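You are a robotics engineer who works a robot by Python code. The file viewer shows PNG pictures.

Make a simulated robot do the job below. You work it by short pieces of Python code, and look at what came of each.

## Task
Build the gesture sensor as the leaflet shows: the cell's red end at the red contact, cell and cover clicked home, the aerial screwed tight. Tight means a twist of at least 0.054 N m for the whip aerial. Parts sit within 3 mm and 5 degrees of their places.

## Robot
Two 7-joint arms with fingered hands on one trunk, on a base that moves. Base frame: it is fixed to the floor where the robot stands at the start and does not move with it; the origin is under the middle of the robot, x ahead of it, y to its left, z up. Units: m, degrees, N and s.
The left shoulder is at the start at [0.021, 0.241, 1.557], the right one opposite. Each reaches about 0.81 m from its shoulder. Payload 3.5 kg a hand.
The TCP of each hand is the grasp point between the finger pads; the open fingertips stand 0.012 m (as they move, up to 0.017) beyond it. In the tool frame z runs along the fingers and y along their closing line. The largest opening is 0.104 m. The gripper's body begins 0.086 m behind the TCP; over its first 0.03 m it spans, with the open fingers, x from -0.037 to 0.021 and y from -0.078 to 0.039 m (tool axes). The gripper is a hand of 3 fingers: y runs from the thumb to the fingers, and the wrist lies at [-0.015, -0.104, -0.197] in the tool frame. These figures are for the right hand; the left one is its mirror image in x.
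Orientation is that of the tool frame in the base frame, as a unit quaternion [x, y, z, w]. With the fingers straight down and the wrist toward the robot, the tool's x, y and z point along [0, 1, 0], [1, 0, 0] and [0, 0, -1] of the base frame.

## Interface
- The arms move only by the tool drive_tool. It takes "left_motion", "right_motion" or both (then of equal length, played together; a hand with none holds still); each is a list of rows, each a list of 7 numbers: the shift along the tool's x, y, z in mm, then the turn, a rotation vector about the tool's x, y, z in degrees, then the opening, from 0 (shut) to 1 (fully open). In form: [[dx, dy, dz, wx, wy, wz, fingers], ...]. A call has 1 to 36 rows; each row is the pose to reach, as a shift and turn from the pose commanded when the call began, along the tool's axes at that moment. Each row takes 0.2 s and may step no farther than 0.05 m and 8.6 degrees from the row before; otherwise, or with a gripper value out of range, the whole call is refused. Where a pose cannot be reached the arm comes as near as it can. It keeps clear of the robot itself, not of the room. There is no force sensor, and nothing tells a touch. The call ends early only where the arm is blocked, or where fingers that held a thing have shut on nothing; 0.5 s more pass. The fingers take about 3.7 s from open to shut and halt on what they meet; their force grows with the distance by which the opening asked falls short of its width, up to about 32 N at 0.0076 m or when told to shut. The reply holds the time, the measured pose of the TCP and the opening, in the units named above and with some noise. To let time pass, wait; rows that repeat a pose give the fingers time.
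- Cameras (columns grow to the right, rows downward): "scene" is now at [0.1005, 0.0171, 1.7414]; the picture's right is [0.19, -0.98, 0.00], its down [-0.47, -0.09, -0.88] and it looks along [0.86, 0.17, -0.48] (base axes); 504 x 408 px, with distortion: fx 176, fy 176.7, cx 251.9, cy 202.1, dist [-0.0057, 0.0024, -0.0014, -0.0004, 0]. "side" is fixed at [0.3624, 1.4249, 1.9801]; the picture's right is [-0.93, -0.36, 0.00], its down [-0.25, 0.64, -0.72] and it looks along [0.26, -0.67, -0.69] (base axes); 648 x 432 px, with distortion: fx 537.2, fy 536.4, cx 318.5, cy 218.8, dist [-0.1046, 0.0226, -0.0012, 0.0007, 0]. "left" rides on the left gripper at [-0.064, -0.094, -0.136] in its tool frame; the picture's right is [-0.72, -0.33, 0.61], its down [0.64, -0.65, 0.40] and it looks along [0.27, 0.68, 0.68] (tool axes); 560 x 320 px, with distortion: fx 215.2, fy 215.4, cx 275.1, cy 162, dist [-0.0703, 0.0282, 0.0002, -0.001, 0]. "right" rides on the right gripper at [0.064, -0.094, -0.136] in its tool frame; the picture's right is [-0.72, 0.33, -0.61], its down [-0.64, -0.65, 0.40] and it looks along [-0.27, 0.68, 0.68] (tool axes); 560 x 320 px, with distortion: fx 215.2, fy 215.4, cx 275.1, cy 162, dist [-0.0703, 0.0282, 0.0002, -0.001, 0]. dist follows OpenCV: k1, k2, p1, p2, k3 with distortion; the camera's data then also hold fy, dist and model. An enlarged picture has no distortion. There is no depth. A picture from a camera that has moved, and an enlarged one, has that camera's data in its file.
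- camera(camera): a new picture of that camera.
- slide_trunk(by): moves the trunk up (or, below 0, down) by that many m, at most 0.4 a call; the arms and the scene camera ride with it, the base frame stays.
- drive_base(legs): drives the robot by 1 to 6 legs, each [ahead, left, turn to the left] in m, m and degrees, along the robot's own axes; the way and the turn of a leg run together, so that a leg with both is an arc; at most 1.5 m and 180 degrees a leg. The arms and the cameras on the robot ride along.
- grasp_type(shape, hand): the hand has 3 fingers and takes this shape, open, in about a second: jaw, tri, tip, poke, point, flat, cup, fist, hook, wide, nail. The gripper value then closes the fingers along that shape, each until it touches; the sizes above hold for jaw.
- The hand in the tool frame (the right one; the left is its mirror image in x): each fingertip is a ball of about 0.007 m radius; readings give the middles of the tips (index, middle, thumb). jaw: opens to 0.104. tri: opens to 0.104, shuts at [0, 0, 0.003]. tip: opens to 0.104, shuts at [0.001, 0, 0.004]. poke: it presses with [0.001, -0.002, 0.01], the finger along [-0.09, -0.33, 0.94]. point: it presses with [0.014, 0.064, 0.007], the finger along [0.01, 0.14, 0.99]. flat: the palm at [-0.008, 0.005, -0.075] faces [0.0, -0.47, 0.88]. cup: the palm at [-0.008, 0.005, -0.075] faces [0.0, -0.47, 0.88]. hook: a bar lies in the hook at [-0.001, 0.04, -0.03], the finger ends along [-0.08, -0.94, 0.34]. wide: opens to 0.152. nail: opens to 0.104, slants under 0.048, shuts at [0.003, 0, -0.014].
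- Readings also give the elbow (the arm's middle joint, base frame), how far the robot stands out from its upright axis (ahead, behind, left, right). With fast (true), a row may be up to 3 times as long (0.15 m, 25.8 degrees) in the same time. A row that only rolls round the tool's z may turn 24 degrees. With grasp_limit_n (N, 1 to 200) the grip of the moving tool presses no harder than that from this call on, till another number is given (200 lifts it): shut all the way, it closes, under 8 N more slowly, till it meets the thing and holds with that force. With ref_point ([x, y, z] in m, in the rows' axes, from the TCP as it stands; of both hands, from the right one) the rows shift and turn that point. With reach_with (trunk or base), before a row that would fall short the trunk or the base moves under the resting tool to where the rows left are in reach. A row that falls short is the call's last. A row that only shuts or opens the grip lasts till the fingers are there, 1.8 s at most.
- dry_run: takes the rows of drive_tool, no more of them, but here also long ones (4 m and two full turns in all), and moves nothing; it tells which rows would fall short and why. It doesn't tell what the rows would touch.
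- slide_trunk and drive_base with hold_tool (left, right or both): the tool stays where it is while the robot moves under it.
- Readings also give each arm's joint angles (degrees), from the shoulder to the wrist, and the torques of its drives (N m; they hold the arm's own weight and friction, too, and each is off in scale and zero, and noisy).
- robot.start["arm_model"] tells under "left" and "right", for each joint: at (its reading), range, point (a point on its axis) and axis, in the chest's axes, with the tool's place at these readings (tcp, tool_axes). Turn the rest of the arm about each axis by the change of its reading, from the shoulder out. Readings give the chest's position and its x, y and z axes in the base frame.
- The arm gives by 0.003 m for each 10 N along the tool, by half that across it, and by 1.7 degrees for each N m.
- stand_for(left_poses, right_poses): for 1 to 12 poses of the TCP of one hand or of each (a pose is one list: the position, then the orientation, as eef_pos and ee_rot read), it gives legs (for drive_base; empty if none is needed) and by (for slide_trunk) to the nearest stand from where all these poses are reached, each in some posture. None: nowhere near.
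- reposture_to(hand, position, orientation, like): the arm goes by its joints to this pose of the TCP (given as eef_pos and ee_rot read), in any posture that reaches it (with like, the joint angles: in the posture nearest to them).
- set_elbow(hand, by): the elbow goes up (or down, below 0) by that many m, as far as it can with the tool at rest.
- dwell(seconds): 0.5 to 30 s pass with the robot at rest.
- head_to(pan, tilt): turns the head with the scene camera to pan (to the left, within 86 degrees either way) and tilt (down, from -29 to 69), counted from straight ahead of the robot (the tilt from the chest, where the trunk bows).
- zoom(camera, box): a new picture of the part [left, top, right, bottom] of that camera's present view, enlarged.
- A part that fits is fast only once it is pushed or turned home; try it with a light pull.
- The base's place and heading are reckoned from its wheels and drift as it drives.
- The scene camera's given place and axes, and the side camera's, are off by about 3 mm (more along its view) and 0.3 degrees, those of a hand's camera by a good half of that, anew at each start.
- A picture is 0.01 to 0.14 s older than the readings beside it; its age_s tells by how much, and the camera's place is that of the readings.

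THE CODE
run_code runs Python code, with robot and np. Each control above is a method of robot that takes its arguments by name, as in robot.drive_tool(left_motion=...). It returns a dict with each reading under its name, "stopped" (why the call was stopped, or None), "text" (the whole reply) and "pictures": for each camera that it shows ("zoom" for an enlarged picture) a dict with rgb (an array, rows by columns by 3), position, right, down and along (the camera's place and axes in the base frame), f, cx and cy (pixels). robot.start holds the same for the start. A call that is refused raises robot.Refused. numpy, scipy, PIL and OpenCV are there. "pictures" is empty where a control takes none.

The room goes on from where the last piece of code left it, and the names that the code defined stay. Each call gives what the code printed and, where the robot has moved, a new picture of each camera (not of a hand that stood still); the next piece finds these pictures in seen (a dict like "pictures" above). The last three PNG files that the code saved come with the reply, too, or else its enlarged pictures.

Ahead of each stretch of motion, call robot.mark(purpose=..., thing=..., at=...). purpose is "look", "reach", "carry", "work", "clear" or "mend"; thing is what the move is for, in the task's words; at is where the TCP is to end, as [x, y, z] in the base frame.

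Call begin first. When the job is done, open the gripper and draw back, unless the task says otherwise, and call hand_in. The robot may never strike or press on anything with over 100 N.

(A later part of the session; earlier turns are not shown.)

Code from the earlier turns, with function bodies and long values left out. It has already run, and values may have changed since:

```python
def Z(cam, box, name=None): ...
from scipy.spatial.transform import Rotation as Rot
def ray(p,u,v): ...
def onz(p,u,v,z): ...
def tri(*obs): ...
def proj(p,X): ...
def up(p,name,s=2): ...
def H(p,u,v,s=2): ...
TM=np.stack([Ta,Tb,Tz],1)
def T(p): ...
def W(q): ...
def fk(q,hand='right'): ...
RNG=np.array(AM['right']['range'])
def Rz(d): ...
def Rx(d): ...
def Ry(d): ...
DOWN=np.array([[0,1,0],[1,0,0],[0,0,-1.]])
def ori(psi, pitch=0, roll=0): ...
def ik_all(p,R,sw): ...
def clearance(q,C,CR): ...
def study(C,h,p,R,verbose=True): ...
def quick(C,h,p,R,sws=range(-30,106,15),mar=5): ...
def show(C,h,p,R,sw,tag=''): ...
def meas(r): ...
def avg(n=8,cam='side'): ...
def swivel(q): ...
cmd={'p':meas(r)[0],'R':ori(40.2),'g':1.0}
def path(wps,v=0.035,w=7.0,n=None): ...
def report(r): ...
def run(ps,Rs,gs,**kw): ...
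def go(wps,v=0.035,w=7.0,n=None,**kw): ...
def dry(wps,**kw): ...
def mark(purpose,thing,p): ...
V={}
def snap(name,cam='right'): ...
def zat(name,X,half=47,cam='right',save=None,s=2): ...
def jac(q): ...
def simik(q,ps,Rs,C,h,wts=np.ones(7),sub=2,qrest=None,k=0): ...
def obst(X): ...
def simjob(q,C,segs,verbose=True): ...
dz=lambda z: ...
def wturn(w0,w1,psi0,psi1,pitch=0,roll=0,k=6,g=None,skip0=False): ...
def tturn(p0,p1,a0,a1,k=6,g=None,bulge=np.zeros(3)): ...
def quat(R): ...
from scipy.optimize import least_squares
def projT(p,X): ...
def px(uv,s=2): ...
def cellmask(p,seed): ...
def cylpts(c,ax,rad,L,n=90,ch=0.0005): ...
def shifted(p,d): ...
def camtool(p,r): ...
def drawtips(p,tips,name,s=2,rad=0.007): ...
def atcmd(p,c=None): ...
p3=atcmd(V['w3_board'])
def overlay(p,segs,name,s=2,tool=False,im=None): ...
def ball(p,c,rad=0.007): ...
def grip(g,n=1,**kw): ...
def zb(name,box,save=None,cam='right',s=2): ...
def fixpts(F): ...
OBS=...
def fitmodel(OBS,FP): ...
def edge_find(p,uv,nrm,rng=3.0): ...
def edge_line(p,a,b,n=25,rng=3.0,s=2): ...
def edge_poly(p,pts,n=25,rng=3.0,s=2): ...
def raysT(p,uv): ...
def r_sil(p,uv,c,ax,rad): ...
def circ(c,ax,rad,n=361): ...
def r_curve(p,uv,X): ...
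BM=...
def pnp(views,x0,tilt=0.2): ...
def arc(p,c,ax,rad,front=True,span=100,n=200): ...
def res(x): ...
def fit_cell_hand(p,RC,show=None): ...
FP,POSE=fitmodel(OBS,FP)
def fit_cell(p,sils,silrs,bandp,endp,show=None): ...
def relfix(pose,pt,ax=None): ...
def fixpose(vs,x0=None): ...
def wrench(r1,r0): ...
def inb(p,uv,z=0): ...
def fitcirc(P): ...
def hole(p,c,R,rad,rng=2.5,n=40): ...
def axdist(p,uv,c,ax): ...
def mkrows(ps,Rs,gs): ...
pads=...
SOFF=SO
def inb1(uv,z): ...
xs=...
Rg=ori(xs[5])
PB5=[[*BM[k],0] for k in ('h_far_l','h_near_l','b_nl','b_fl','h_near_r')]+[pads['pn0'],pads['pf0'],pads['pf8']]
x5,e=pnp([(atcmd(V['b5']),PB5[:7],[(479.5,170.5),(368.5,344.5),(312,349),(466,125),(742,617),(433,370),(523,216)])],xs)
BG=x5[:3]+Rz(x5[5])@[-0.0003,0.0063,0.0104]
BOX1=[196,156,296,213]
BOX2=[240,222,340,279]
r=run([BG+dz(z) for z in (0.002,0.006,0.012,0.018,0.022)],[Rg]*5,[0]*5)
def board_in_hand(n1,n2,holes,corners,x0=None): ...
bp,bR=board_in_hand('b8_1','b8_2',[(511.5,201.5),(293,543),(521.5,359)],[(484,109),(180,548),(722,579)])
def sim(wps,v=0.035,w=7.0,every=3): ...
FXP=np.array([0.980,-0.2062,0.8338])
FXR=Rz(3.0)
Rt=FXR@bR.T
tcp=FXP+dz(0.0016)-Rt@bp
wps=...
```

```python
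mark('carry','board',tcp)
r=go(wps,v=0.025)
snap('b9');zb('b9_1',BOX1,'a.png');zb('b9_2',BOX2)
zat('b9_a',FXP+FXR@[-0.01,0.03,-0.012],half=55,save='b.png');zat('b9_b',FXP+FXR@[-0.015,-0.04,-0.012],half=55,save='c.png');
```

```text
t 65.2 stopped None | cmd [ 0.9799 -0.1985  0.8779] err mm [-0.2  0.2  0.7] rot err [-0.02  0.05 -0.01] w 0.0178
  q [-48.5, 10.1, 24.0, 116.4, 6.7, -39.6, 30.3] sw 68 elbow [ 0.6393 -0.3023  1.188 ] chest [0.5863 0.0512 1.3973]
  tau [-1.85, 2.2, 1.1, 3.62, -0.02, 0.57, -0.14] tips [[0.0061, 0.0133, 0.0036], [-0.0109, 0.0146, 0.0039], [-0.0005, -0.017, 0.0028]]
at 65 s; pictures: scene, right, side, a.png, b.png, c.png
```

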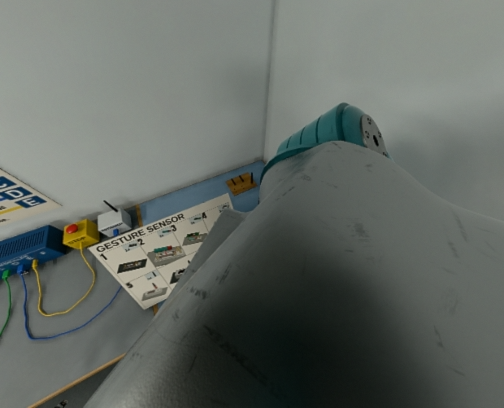

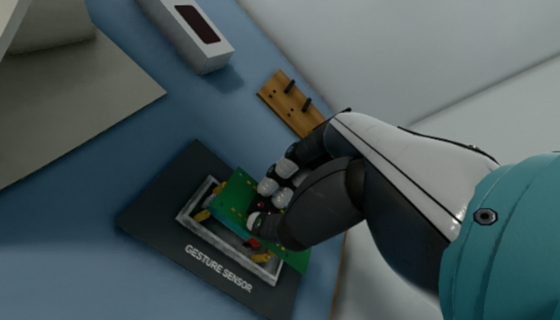

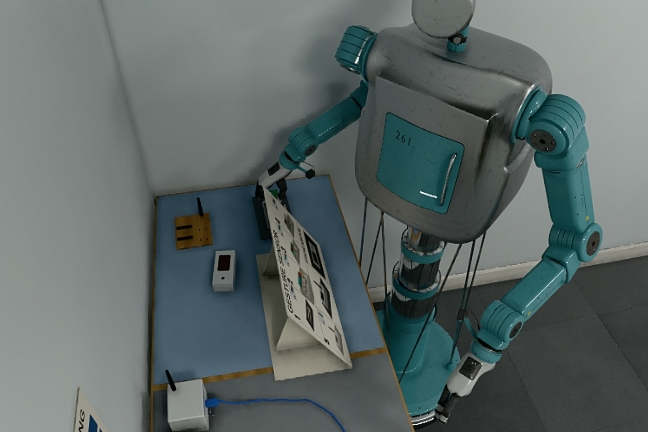

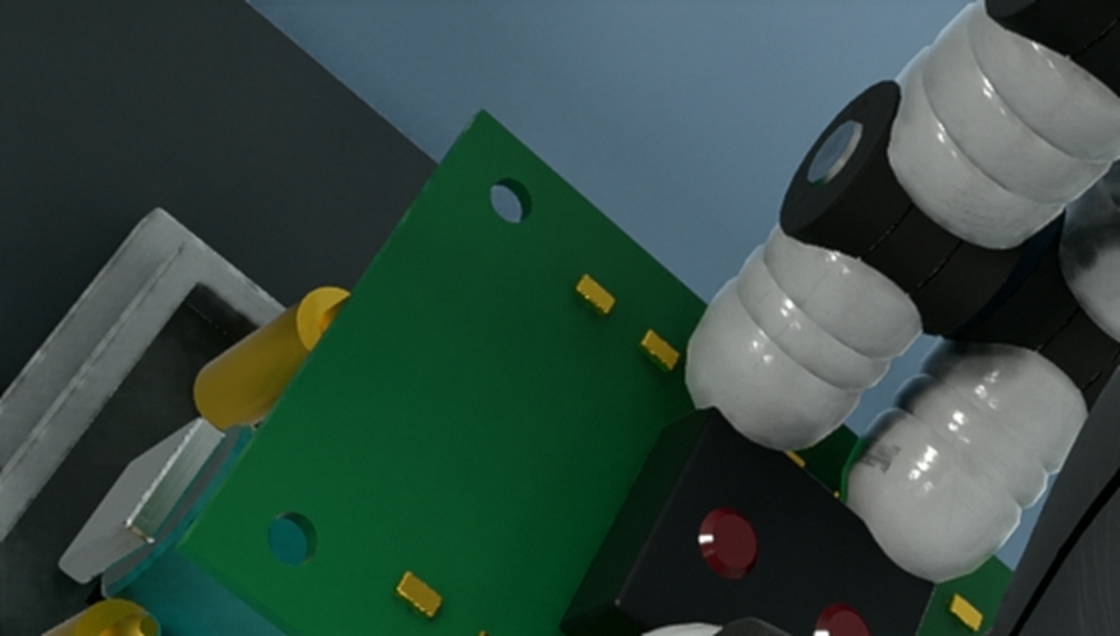

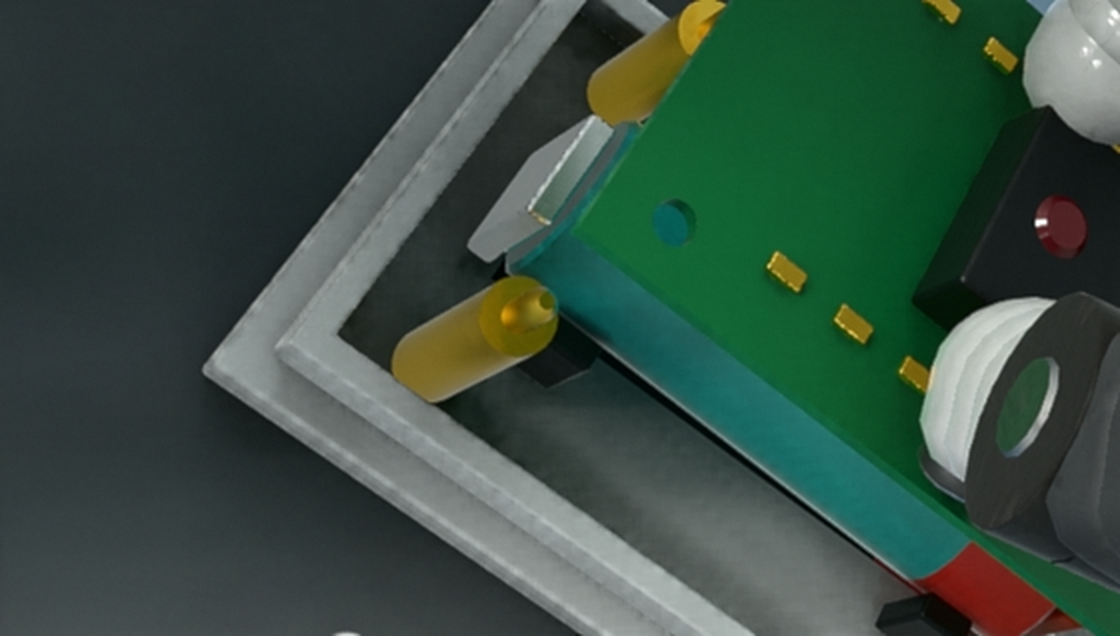

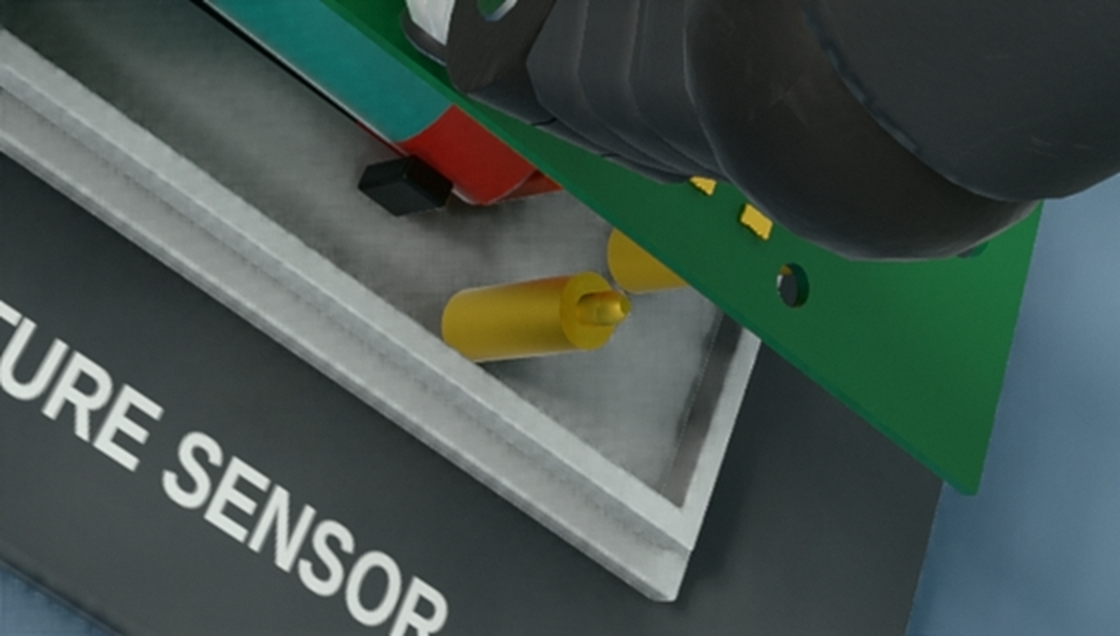

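```python
OBS['b9']=[(atcmd(V['b9_a']),{'fl_nl':(202,369),'ro_nl':(277,346),'ri_nl':(337,334),'sh_nl':(518,317),'pin_nl':(547,300),'pb_nl':(425,364),'co_nl':(526,211),'ci_nl':(548,226),'co_fl':(593,114),'ci_fl':(615,129),'sh_fl':(709,31)},2,1),
(atcmd(V['b9_b']),{'sh_nr':(587,311),'pin_nr':(625,307),'pb_nr':(467,325),'ri_nr':(682,508),'ro_nr':(694,549),'k_nr':(425,180)},2,1),
(atcmd(V['b9_1']),{'fl_fl':(160,205),'ri_fl':(199,281),'sh_fl':(330,320),'pb_fl':(224,396),'co_fl':(201,416),'ci_fl':(226,433)},2,1)]
FP,POSE=fitmodel(OBS,FP);FD=fixpts(FP)
def padcent(p,uv,rad=14):
    u,v=px(uv);rgb=p['rgb'].astype(float);yy,xx=np.mgrid[:rgb.shape[0],:rgb.shape[1]];m=(xx-u)**2+(yy-v)**2<rad**2
    R=rgb[...,0];lo=np.percentile(R[m],25);hi=np.median(R[(xx-u)**2+(yy-v)**2<5]);w=np.clip((R-lo)/(hi-lo)*2-0.5,0,1)*m
    return ((w*xx).sum()/w.sum()+0.5)*2-0.5,((w*yy).sum()/w.sum()+0.5)*2-0.5
BP=dict(hx=0.017,px=0.0148,py0=0.0262,pdy=0.0071,wx=0.022,yl=0.0418,yr=-0.0618,d1=0.009,d2=-0.002,dzz=0.008)
def bpts(F):
    d={'h_fl':[F['hx'],.0361,0],'h_nl':[-F['hx'],.0361,0],'h_fr':[F['hx'],-.0361,0],'h_nr':[-F['hx'],-.0361,0],'big':[0,-.0522,0],'c_fl':[F['wx'],F['yl'],0],'c_nl':[-F['wx'],F['yl'],0],'c_fr':[F['wx'],F['yr'],0],'c_nr':[-F['wx'],F['yr'],0],'d1':[0,F['d1'],F['dzz']],'d2':[0,F['d2'],F['dzz']]}
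    for k in range(9): d['f%d'%k]=[F['px'],F['py0']-k*F['pdy'],0.0003];d['n%d'%k]=[-F['px'],F['py0']-k*F['pdy'],0.0003]
    return d
def bobs(n,o,rad=12):
    p=atcmd(V[n]);return p,{k:(padcent(p,uv,rad) if k[0] in 'fn' else uv) for k,uv in o.items()}
BO={'w3':[bobs('w3_board',{'big':(767,489),'h_fr':(731,361.5),'h_nr':(663,523),'h_fl':(409.5,118.5),'h_nl':(313,272),'c_nl':(264,277),'c_nr':(768,629),'c_fr':(846,424),'c_fl':(394,78),'n0':(371,296),'n2':(441,346),'n5':(544,420),'n8':(642,490),'f0':(452,160),'f1':(485,185),'f8':(703,350),'d1':(513,270),'d2':(570,312)},9)],
'b1':[bobs('b1',{'h_fl':(462.5,99.5),'h_nl':(329,286.5),'h_fr':(827,391.5),'c_nl':(264,290),'c_fl':(447,49),'n0':(402,316),'n5':(610,470),'f0':(512,151),'f1':(549,181),'f8':(796,378),'d1':(581,285),'d2':(647,338)},11)],
'b5':[bobs('b5',{'h_fl':(479.5,170.5),'h_nl':(368.5,344.5),'c_nl':(312,349),'c_fl':(466,125),'h_nr':(742,617),'n0':(433,370),'n1':(472,398),'f0':(523,216),'f1':(556,243),'d1':(589,340),'d2':(649,386)},10)],
'b9':[bobs('b9_1',{'h_fl':(510.5,200.5),'h_nl':(292,538.5),'c_fl':(483,108),'f0':(595,294),'f1':(659,350),'n0':(419,594),'d1':(728,543)},14),bobs('b9_a',{'n1':(853,324),'h_nl':(674.5,222.5)},15),bobs('b9_b',{'h_nr':(793,285),'c_nr':(977,487),'n8':(757,221)},14)]}
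def fitboard(BO,BP,free=('b9',)):
    keys=list(BP);nv=len(BO)
    def res(x):
        d=bpts(dict(zip(keys,x[6*nv:])));out=[]
        for i,(nm,vs) in enumerate(BO.items()):
            R=Rot.from_rotvec(x[6*i+3:6*i+6],degrees=True).as_matrix()
            for p,o in vs: out.append((projT(p,np.array([d[k] for k in o])@R.T+x[6*i:6*i+3])-px(list(o.values()))).ravel())
            if nm not in free: out.append(x[6*i+3:6*i+5]/0.5)
        return np.concatenate(out)
    x0=np.concatenate([np.r_[(vs[0][0]['cmd']['p']+[0,-0.007,-0.013]) if nm in free else [1.268,-0.172,0.816],0,0,3] for nm,vs in BO.items()])
    s=least_squares(res,np.r_[x0,list(BP.values())],x_scale='jac',loss='soft_l1',f_scale=0.5)
    for i,k in enumerate(BO): print(k,s.x[6*i:6*i+6])
    F=dict(zip(keys,s.x[6*nv:]));print(np.std(s.fun),{k:round(float(v)*1000,2) for k,v in F.items()})
    return F,{k:s.x[6*i:6*i+6] for i,k in enumerate(BO)}
BP,BPOSE=fitboard(BO,BP)
def PR(x): return x[:3],Rot.from_rotvec(x[3:],degrees=True).as_matrix()
def rel(a,b):
    pa,Ra=PR(a);pb_,Rb_=PR(b);return Ra.T@(pb_-pa)*1000,Rot.from_matrix(Ra.T@Rb_).as_rotvec(degrees=True)
print(rel(POSE['b9'],BPOSE['b9']))
```

```text
r0 [ 0.9746 -0.2124  0.835  -0.0898  0.1131  2.3656]
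sc0 [ 0.977  -0.2152  0.8406  0.0573  0.0952  1.9298]
sd0 [ 0.9736 -0.2175  0.8385 -0.006   0.0126  2.1477]
t1 [ 0.9784 -0.2067  0.8338 -0.3148  0.206   2.7075]
t2 [ 0.9779 -0.2055  0.8338  0.1249  0.1827  3.1874]
b9 [ 0.9799 -0.2065  0.8335  0.3308  0.0937  3.1561]
0.7291080940469444 {'hx': 17.0, 'hy': 36.1, 'zpin': 5.9, 'ys': -52.1, 'zs': 20.8, 'zss': 12.7, 'rox': 24.5, 'royl': 48.4, 'royr': -68.5, 'zr': -16.0, 'rt': 3.0, 'fx': 28.1, 'zf': -21.3, 'zp': -25.7, 'px_': 55.5, 'pyl': 87.6, 'pyr': -107.1, 'zfl': -21.0, 'sx': 6.8, 'syl': 36.1, 'syr': -27.9, 'syb': -13.7, 'cyr': -30.4, 'cyl': 38.4, 'cx': 5.9, 'zc': -6.2, 'ct': 1.3, 'kx': 11.2, 'kyl': 28.1, 'kyr': -20.0, 'zk': -12.3}
w3 [ 1.2682 -0.1733  0.8151 -0.1416  0.0498  1.3584]
b1 [ 1.2679 -0.1733  0.8161  0.0133  0.0225  1.6392]
b5 [ 1.2706 -0.1715  0.8162  0.0103 -0.0891  5.8848]
b9 [ 0.9802 -0.2062  0.8643  0.0865  0.9446  2.707 ]
0.5737052374248134 {'hx': 17.15, 'px': 14.89, 'py0': 26.37, 'pdy': 7.05, 'wx': 22.04, 'yl': 42.07, 'yr': -61.97, 'd1': 9.92, 'd2': -2.07, 'dzz': 7.76}
(array([ 0.2744,  0.4238, 30.7441]), array([-0.2204,  0.8559, -0.4517]))
at 65 s; pictures: none, as the robot has not moved
```

```python
pf,Rf=PR(POSE['b9']);pb_,Rb_=PR(BPOSE['b9'])
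bp=cmd['R'].T@(pb_-cmd['p']);bR=cmd['R'].T@Rb_
Rt=Rot.from_rotvec([0.2,0.2,3.15],degrees=True).as_matrix()@bR.T;tcp=pf+dz(0.0016)-Rt@bp;print(tcp)
r=run([tcp+dz(z) for z in (0.026,0.022,0.018,0.0148)],[Rt]*4,[0]*4);rfree=r
zb('b10_1',BOX1,'a.png')
zat('b10_a',FXP+FXR@[-0.01,0.03,-0.012],half=55,save='b.png');zat('b10_b',FXP+FXR@[-0.015,-0.04,-0.012],half=55,save='c.png');
```

```text
[ 0.9794 -0.1988  0.8487]
t 66.3 stopped None | cmd [ 0.9794 -0.1988  0.8635] err mm [ 0.3  1.1 -0.5] rot err [0.26 0.11 0.22] w 0.0178
  q [-47.5, 9.7, 23.2, 112.7, 5.9, -35.8, 29.8] sw 68 elbow [ 0.6367 -0.2999  1.1816] chest [0.5864 0.0511 1.3975]
  tau [-1.64, 2.51, 1.48, 3.46, 0.08, 0.74, -0.23] tips [[0.0061, 0.0133, 0.0036], [-0.0109, 0.0146, 0.0039], [-0.0005, -0.017, 0.0028]]
at 66 s; pictures: scene, right, side, a.png, b.png, c.png
```

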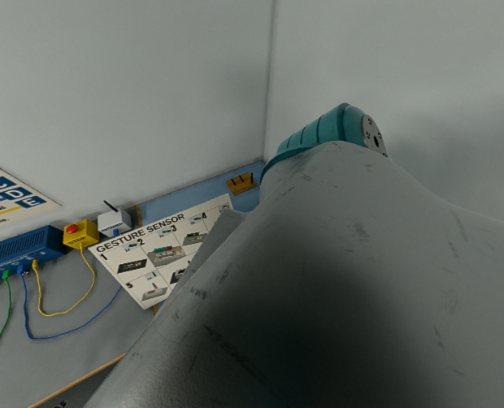

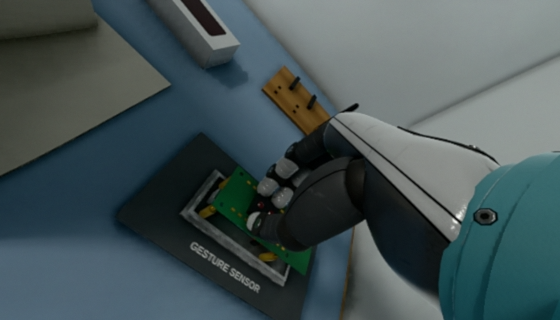

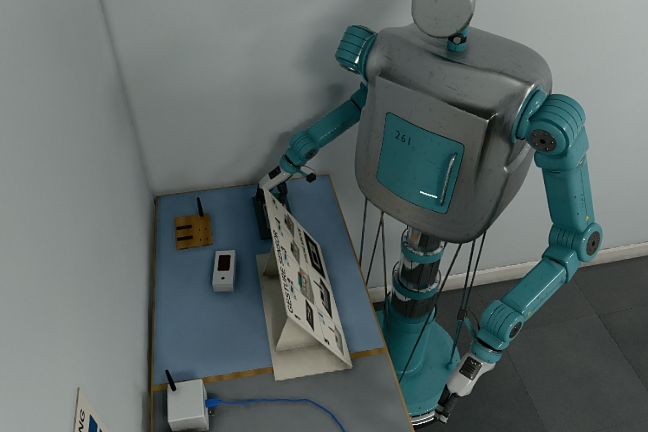

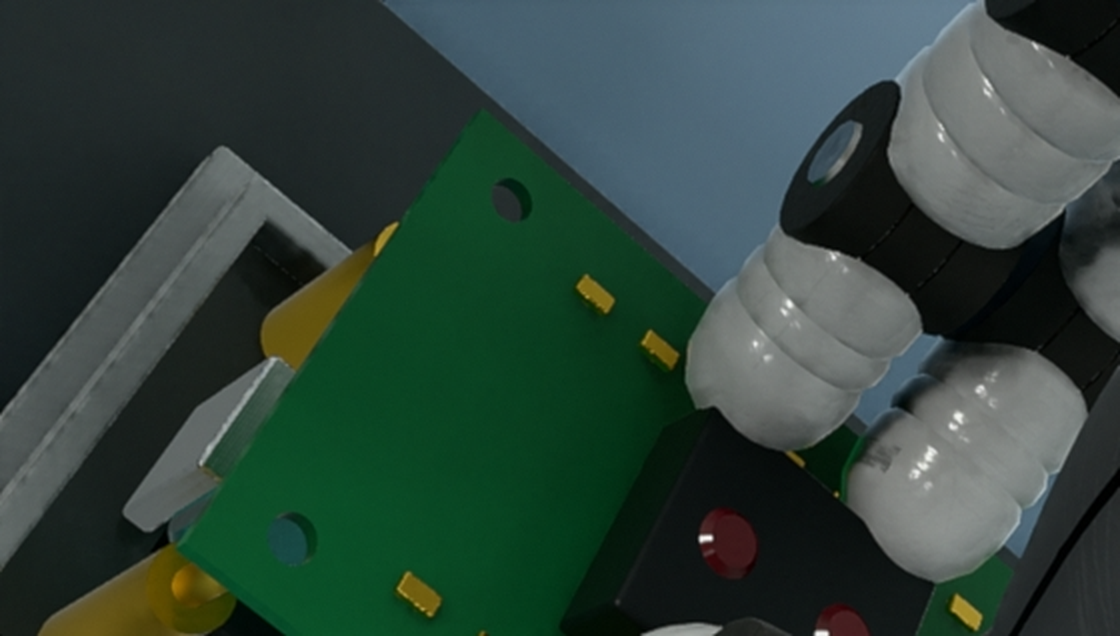

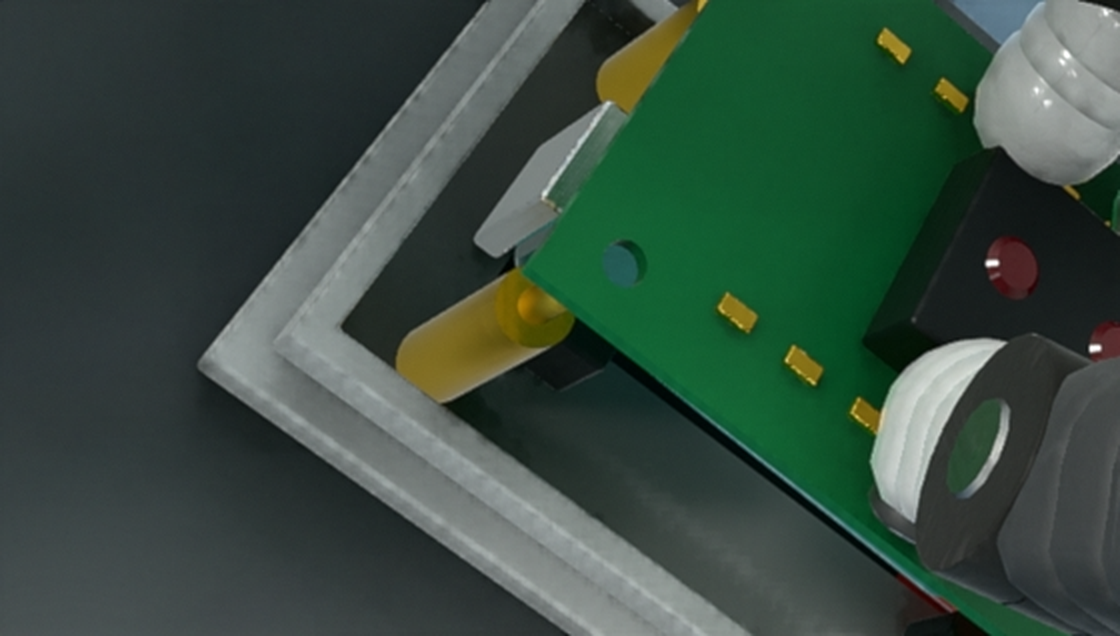

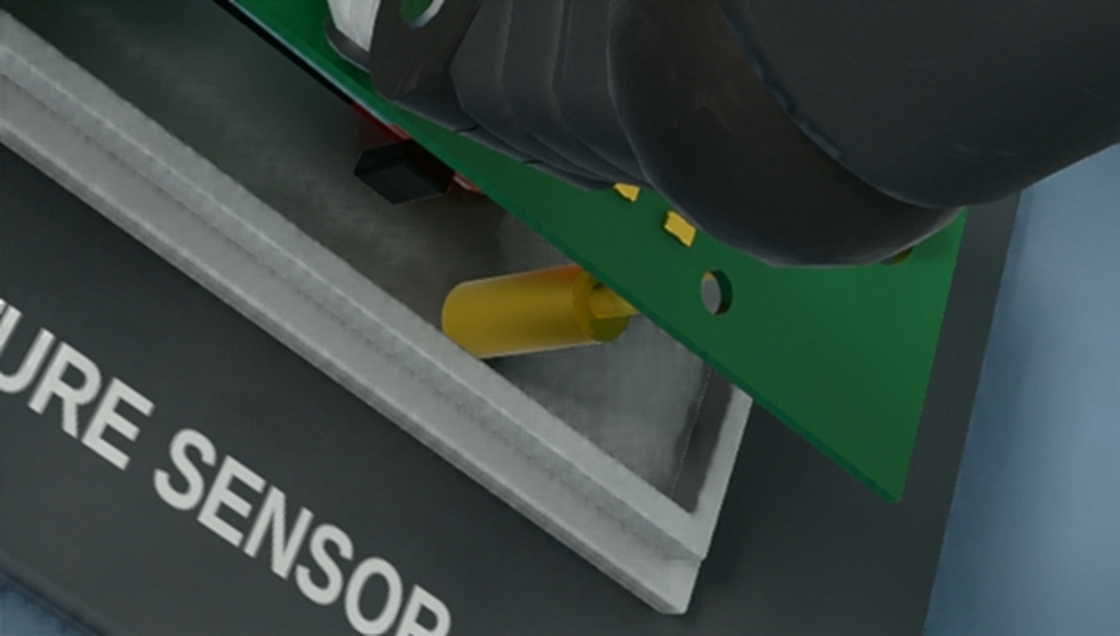

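```python
p10=fixpose([('b10_a',{'fl_nl':(196,364),'ro_nl':(277,340),'ri_nl':(340,326),'sh_nl':(535,306),'pb_nl':(431,364),'co_nl':(540,199),'co_fl':(608,100)}),('b10_b',{'sh_nr':(601,303),'pb_nr':(468,319),'ri_nr':(694,514),'ro_nr':(708,557)}),('b10_1',{'fl_fl':(223,143),'ri_fl':(267,219),'co_fl':(273,355)})],POSE['b9'])
bnow=np.r_[cmd['p']+cmd['R']@bp,Rot.from_matrix(cmd['R']@bR).as_rotvec(degrees=True)];d,a=rel(p10,bnow);print(d,a)
if np.abs(d[:2]).max()<0.9:
    tcp2=tcp-np.r_[d[:2]*0.0007,0]
    r=run([tcp2+dz(z) for z in (0.0128,0.0108,0.0088,0.0068,0.005,0.0032,0.0016,0.0003,-0.0005)],[Rt]*9,[0]*9);print(wrench(r,rfree))
    zb('b11_1',BOX1,'a.png')
    zat('b11_a',FXP+FXR@[-0.01,0.03,-0.012],half=55,save='b.png');zat('b11_b',FXP+FXR@[-0.015,-0.04,-0.012],half=55,save='c.png');
```

```text
fix [ 0.9798 -0.206   0.8344  0.169  -0.5201  3.1484] rms 1.4685458481490417
[ 0.2513 -0.4922 15.5525] [0.0508 0.7189 0.0004]
t 68.4 stopped None | cmd [ 0.9792 -0.1984  0.8482] err mm [ 0.7  0.7 -0. ] rot err [0.26 0.11 0.22] w 0.0178
  q [-45.8, 9.3, 22.5, 109.1, 5.1, -33.6, 29.5] sw 68 elbow [ 0.6418 -0.2962  1.1773] chest [0.5862 0.0512 1.3975]
  tau [-1.65, 2.43, 1.13, 2.83, 0.11, 0.23, -0.13] tips [[0.0061, 0.0133, 0.0036], [-0.0109, 0.0146, 0.0039], [-0.0005, -0.017, 0.0028]]
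(array([1.7694, 0.378 , 0.8587]), array([ 0.9719,  0.5165,  0.123 ,  0.1438, -0.0358, -0.1004,  0.1381]))
at 68 s; pictures: scene, right, side, a.png, b.png, c.png
```

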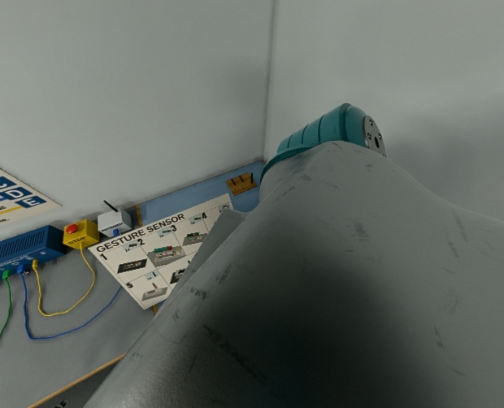

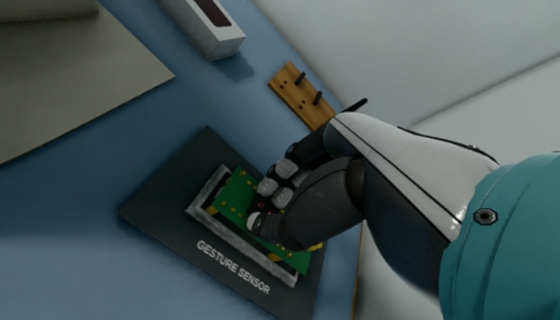

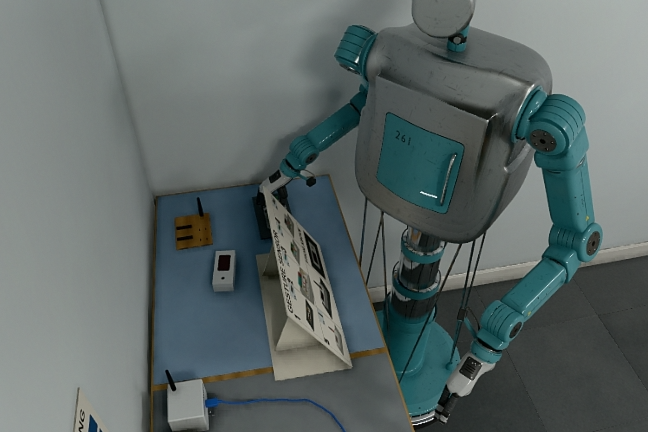

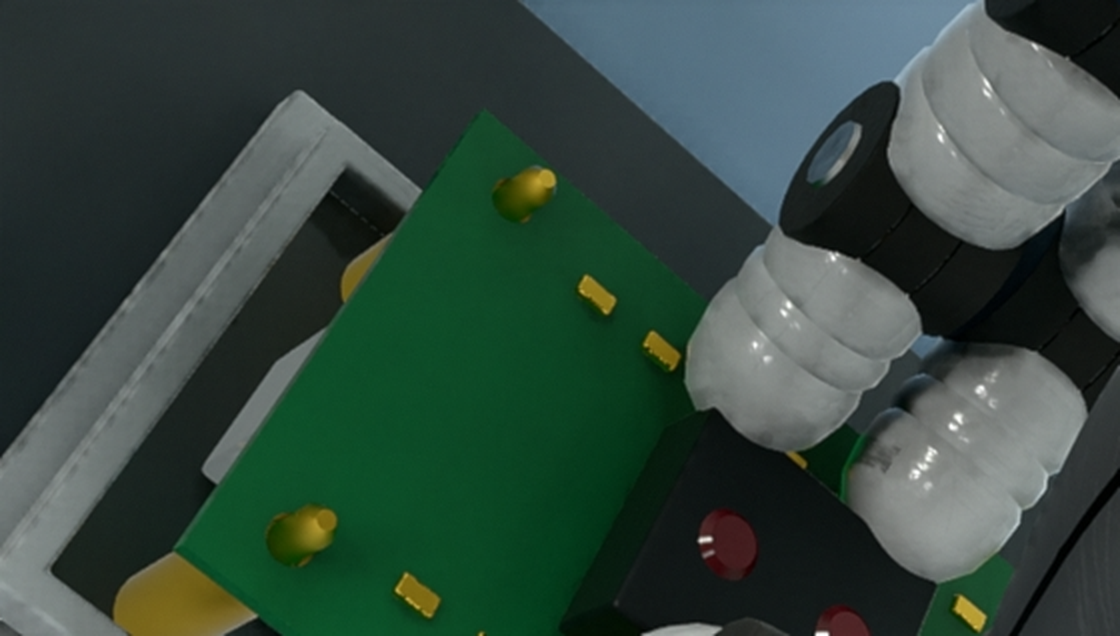

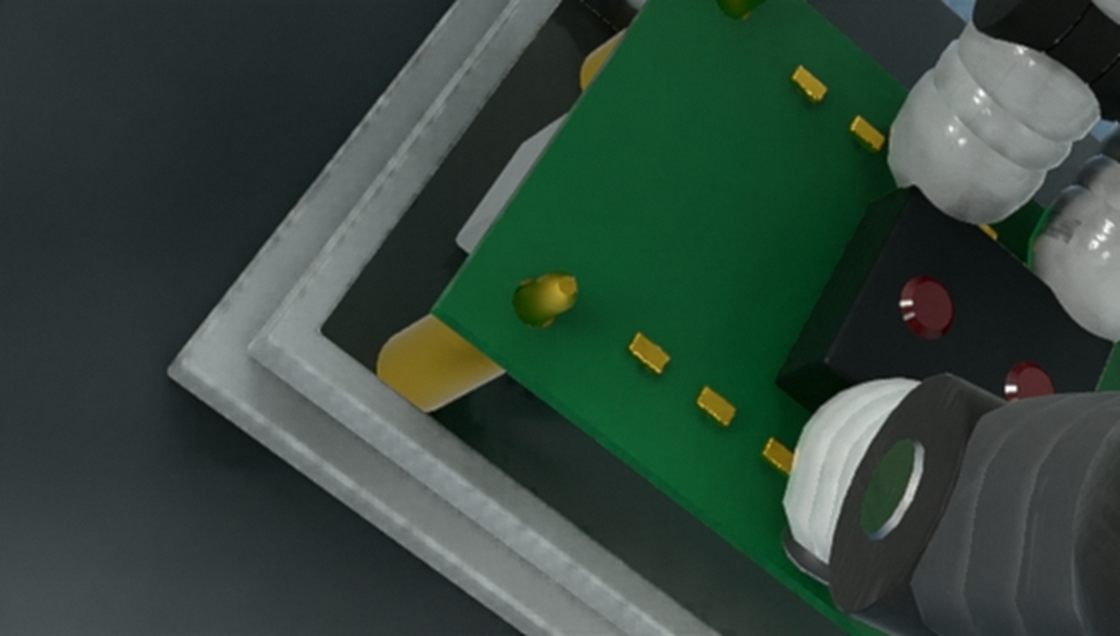

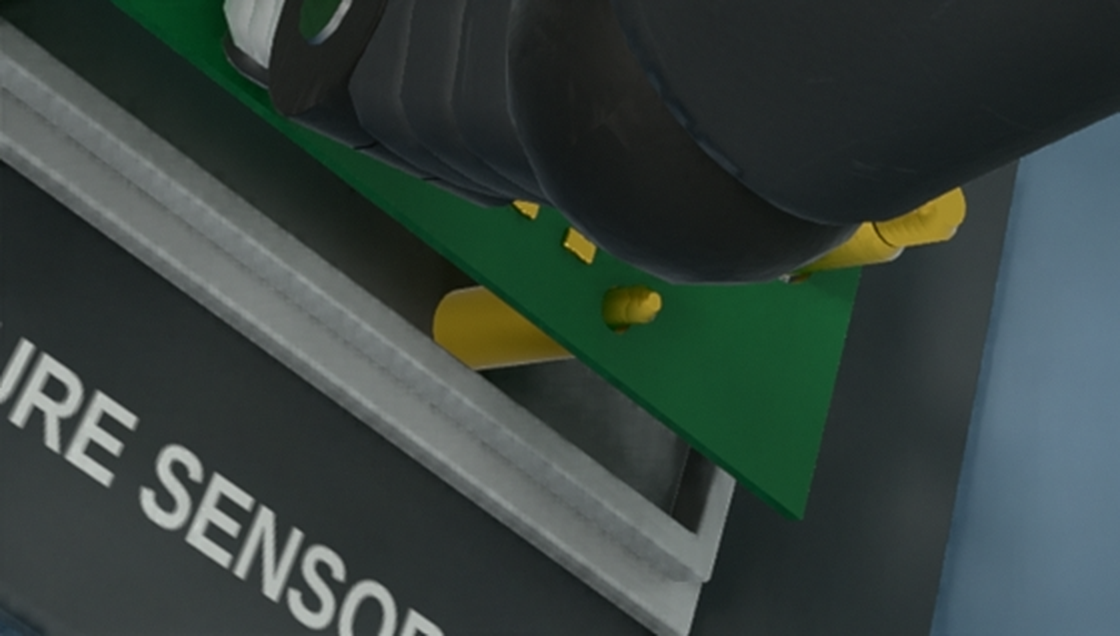

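```python
mark('work','board',tcp2)
r=run([tcp2+dz(z) for z in (-0.0015,-0.002,-0.0005)],[Rt]*3,[0]*3)
mark('clear','board',tcp2+dz(0.028))
r=run([tcp2+dz(z) for z in (-0.0005,0.0,0.004,0.012,0.021,0.028)],[Rt]*6,[0.26,0.27,0.3,0.35,0.40,0.45])
snap('b12');zat('b12_a',FXP+FXR@[0,-0.01,-0.005],half=110,save='a.png')
zat('b12_cov',(1.146,0.0,0.82),half=80,save='b.png');
zat('b12_side',np.array([1.146,0.0,0.82])-SOFF,half=40,cam='side',save='c.png');
```

```text
t 69.1 stopped None | cmd [ 0.9792 -0.1984  0.8482] err mm [ 0.9  1.  -0.2] rot err [ 0.22 -0.05 -0.03] w 0.0179
  q [-45.8, 9.2, 22.6, 109.1, 5.0, -33.5, 29.5] sw 67 elbow [ 0.6409 -0.2936  1.1776] chest [0.5864 0.051  1.3975]
  tau [-2.47, 2.02, 0.33, 2.53, 0.3, 0.17, -0.08] tips [[0.0061, 0.0133, 0.0036], [-0.0109, 0.0146, 0.0039], [-0.0005, -0.017, 0.0028]]
t 71.5 stopped None | cmd [ 0.9792 -0.1984  0.8767] err mm [-2.2  1.  -0.1] rot err [0.2  0.21 0.12] w 0.0457
  q [-48.7, 9.7, 23.9, 115.7, 6.6, -37.9, 29.8] sw 68 elbow [ 0.6331 -0.3044  1.1883] chest [0.5863 0.0512 1.3975]
  tau [-2.58, 2.86, 2.05, 3.85, 0.09, 0.5, -0.07] tips [[0.0062, 0.03, 0.0036], [-0.0115, 0.0299, 0.0046], [-0.0008, -0.0308, 0.0035]]
at 72 s; pictures: scene, right, side, a.png, b.png, c.png
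```

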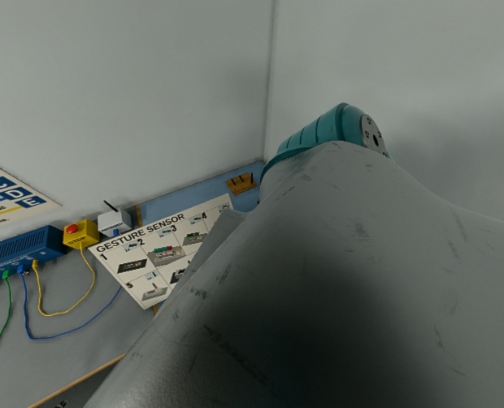

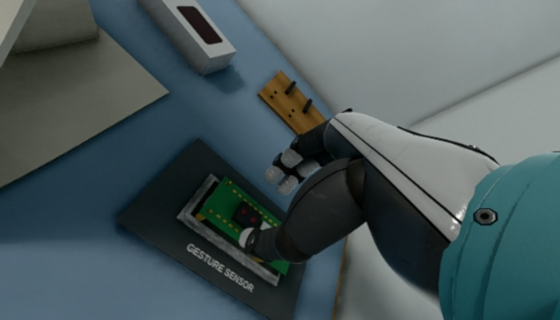

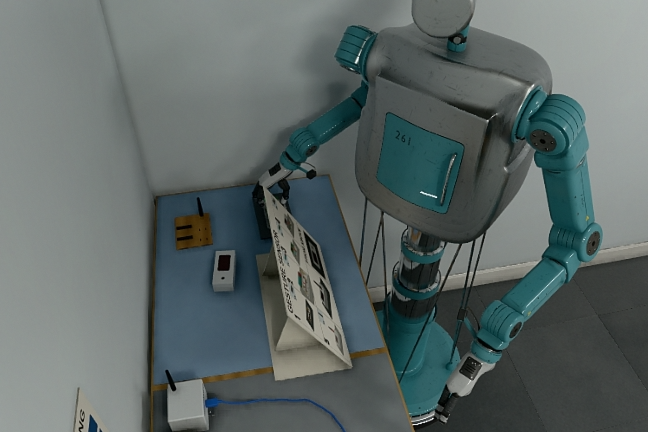

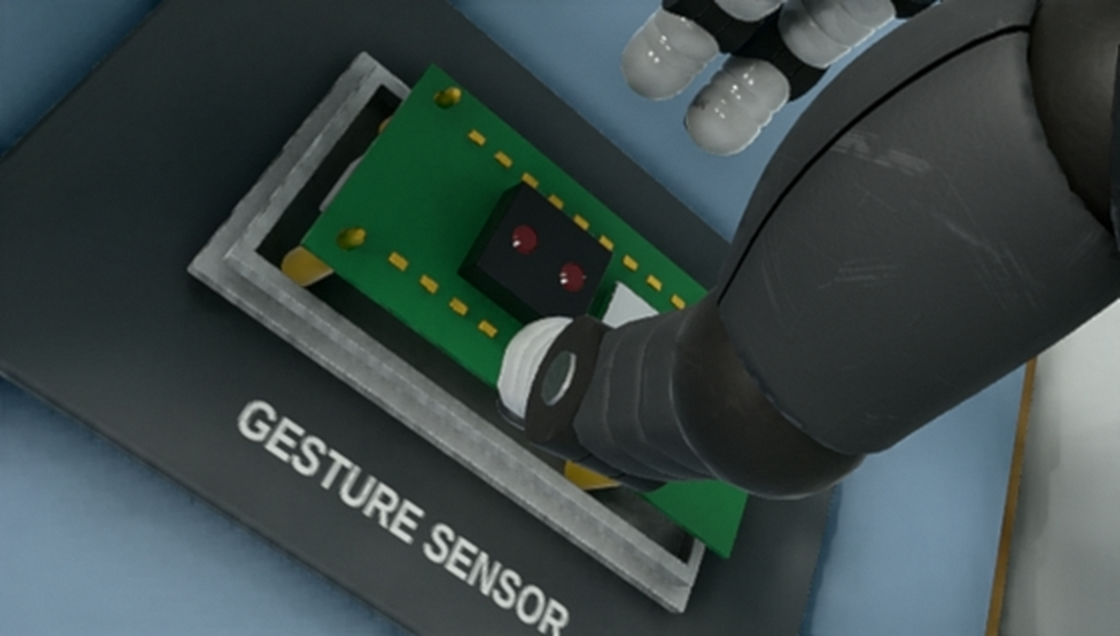

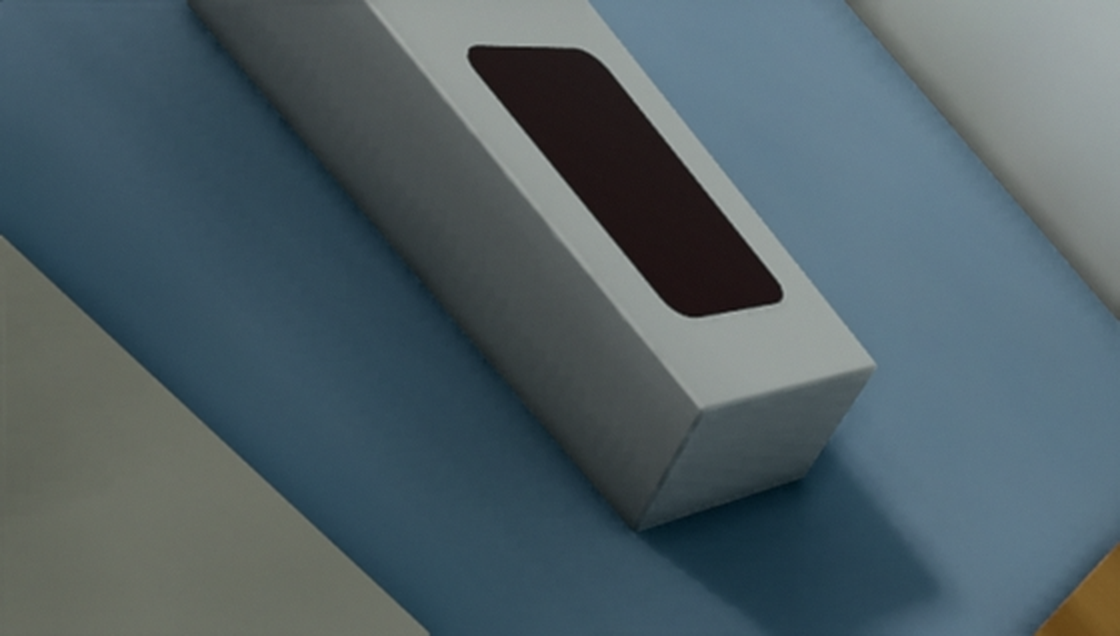

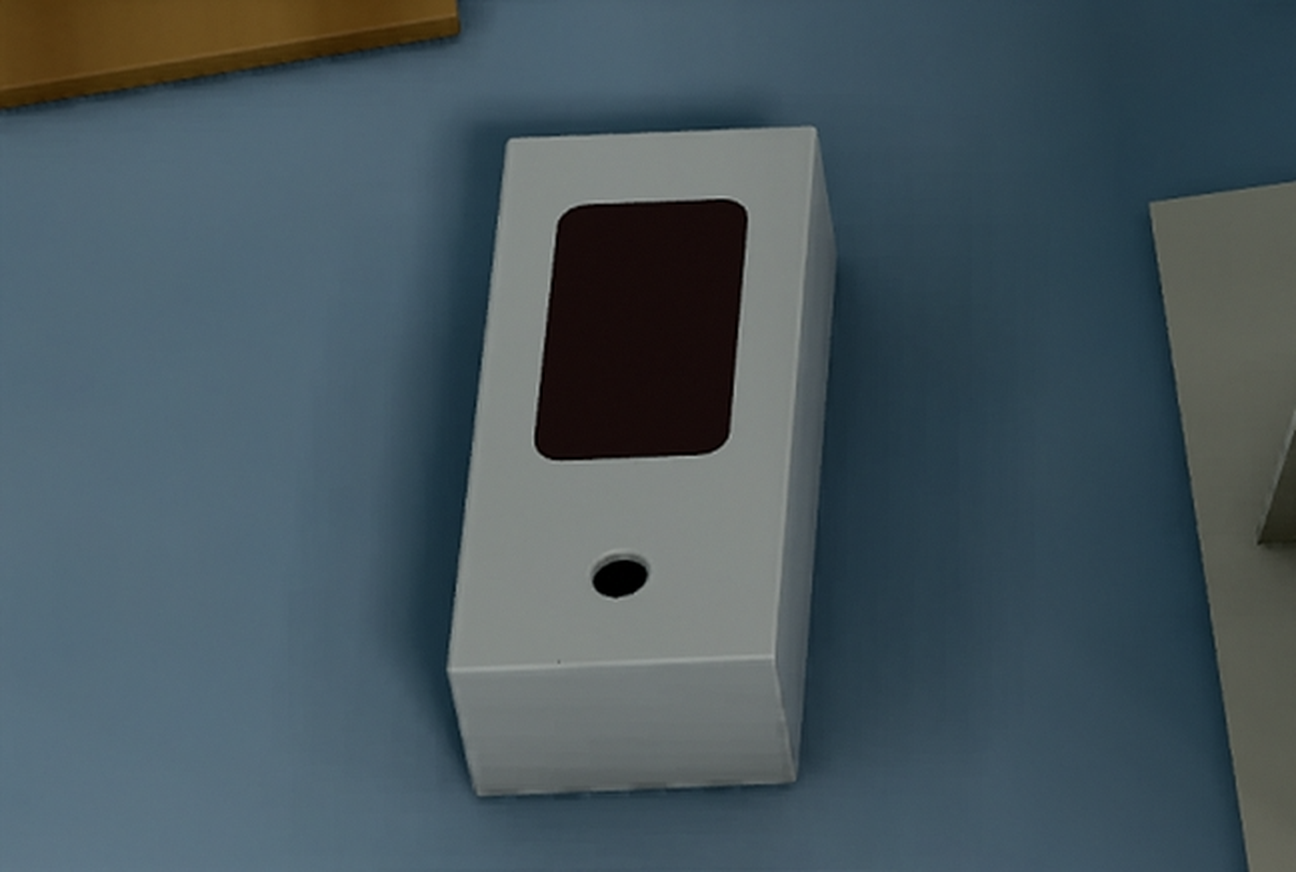

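```python
CP=dict(w=0.0277,l=0.062,h=0.033,hy=-0.042)
def cpts(F):
    d={'hole':np.array([0,F['hy'],F['h']])}
    for a,z in (('t',F['h']),('b',0)):
        for b,sx in (('p',1),('m',-1)):
            for c,sy in (('w',1),('h',-1)): d[a+b+c]=np.array([sx*F['w'],sy*F['l'],z])
    return d
CO={'b12':[(atcmd(V['b12_cov']),{'tpw':(702,408),'tmw':(877,366),'bpw':(637,531),'bmw':(803,478)})],
'side':[(shifted(V['b12_side'],SOFF),{'tmw':(507,139),'tpw':(816,126),'tmh':(447,669),'tph':(774,656),'bmh':(477,797),'bph':(796,782),'bpw':(837,254),'hole':(620,574)})],
'w1':[(V['w1_cov'],{'tmh':(512,53),'tph':(358,158),'tpw':(600,488),'tmw':(731,352),'bph':(330,181),'bpw':(558,491),'hole':(475,153)})]}
def res(x):
    d=cpts(dict(zip(CP,x[18:])));out=[]
    for i,(nm,vs) in enumerate(CO.items()):
        t,R=PR(x[6*i:6*i+6])
        for p,o in vs: out.append((projT(p,np.array([d[k] for k in o])@R.T+t)-px(list(o.values()))).ravel())
        out.append(np.degrees(R[2,:2])/0.5)
    out.append([(x[8]-0.7995)/0.0005]);return np.concatenate(out)
s=least_squares(res,np.r_[[1.146,0,0.8,0,0,172.5]*3,list(CP.values())],x_scale='jac');print(s.x[:18].reshape(3,6),s.x[18:]*1000,np.std(s.fun))
CP=dict(zip(CP,s.x[18:]));CD=cpts(CP)
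print('leaflet foot corner',T(onz(atcmd(V['b12']),169.5,94,0.802)),T(onz(*H(shifted(V['b12_side'],SOFF),1150,202),0.802)))
COVC=np.array([1.1462,-0.0003,0.7995]);COVY=173.0
FXC=np.array([0.979,-0.2062,0.8336])+Rz(3.1)@[0,-0.01,-0.0212]
CRr=TM.T@np.array(r['chest axes']).T;q0=np.array(r['right_joint angles']);C0=cmd['p']-CRr@fk(q0)[0]
def simseq(segs,q):
    sv=dict(cmd);out=[]
    try:
        for wps in segs:
            ps,Rs,gs=path(wps);qs=simik(q,[CRr.T@(p-C0) for p in ps],[CRr.T@R for R in Rs],np.zeros(3),0);q=qs[-1];cmd.update(p=ps[-1],R=Rs[-1])
            out.append((np.min([clearance(x,C0,CRr) for x in qs],0),np.minimum(qs-RNG[:,0],RNG[:,1]-qs).min(),swivel(q),len(ps)))
    finally: cmd.update(sv)
    return out
def covplan(pitch,roll,off,zg=0.0225):
    G=COVC+Rz(COVY)@[0,off,zg];P=FXC+Rz(3.1)@[0,off,zg]
    a0=(COVY-180,pitch,roll);a1=(183.1,pitch,roll)
    return [[((1.08,-0.18,0.875),ori(0,pitch*.5,roll*.5),0.6),((1.145,-0.10,0.868),ori(*a0),0.72),(G+dz(0.04),None,None)],[(G,None,None)],
     [(G+dz(0.012),None,None)]+tturn((1.135,-0.085,0.872),P+dz(0.05),a0,a1,k=8,bulge=[0.015,-0.012,0]),[(P,None,None)]]
for pitch,roll,off in ((0,30,0.0),(0,35,0.0),(0,25,0.02),(0,30,0.015),(5,25,0.015),(5,30,0.005),(8,20,0.02),(8,25,0.01),(8,25,0.02),(5,25,0.025)):
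    o=simseq(covplan(pitch,roll,off),q0);print(pitch,roll,off,' | '.join('%s m%.0f sw%.0f n%d'%(np.round(c[[0,2]]*1000),m,sw,n) for c,m,sw,n in o))
```

```text
[[  1.1516   0.0028   0.7987  -0.263    0.4933 172.7645]
 [  1.1468   0.002    0.7995   0.2236   0.068  172.5045]
 [  1.1462   0.0034   0.7989  -0.0939   0.1318 173.0333]] [ 27.7223  61.6235  34.6489 -42.1078] 0.33128979954681875
leaflet foot corner [ 1.0541 -0.0576  0.802 ] [ 1.0533 -0.0555  0.802 ]
0 30 0.0 [15. 16.] m18 sw25 n11 | [148.  17.] m36 sw27 n3 | [ 18. -22.] m17 sw94 n33 | [76. 45.] m18 sw92 n3
0 35 0.0 [ 8. 25.] m18 sw31 n11 | [135.  27.] m39 sw34 n3 | [ 15. -20.] m4 sw148 n33 | [178.  37.] m5 sw152 n3
0 25 0.02 [23. 19.] m18 sw26 n11 | [144.  21.] m36 sw26 n3 | [ 24. -21.] m19 sw93 n32 | [73. 40.] m20 sw91 n3
0 30 0.015 [16. 24.] m18 sw29 n11 | [135.  28.] m38 sw31 n3 | [ 20. -22.] m16 sw92 n32 | [84. 35.] m17 sw90 n3
5 25 0.015 [20. 21.] m18 sw29 n11 | [138.  22.] m39 sw29 n3 | [ 28. -20.] m21 sw92 n32 | [58. 30.] m22 sw89 n3
5 30 0.005 [13. 26.] m18 sw31 n11 | [135.  27.] m40 sw32 n3 | [ 26. -20.] m18 sw92 n33 | [66. 29.] m19 sw89 n3
8 20 0.02 [25. 15.] m19 sw29 n11 | [140.  17.] m40 sw29 n3 | [ 30. -12.] m26 sw93 n32 | [42. 30.] m26 sw90 n3
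8 25 0.01 [19. 20.] m19 sw30 n11 | [137.  22.] m41 sw31 n3 | [ 30. -16.] m23 sw92 n32 | [49. 27.] m24 sw89 n3
8 25 0.02 [19. 29.] m18 sw32 n11 | [130.  30.] m42 sw32 n3 | [ 31. -17.] m22 sw90 n32 | [55. 19.] m23 sw88 n3
5 25 0.025 [20. 29.] m18 sw31 n11 | [131.  31.] m40 sw31 n3 | [ 29. -19.] m20 sw90 n32 | [64. 23.] m21 sw88 n3
at 72 s; pictures: none, as the robot has not moved
```

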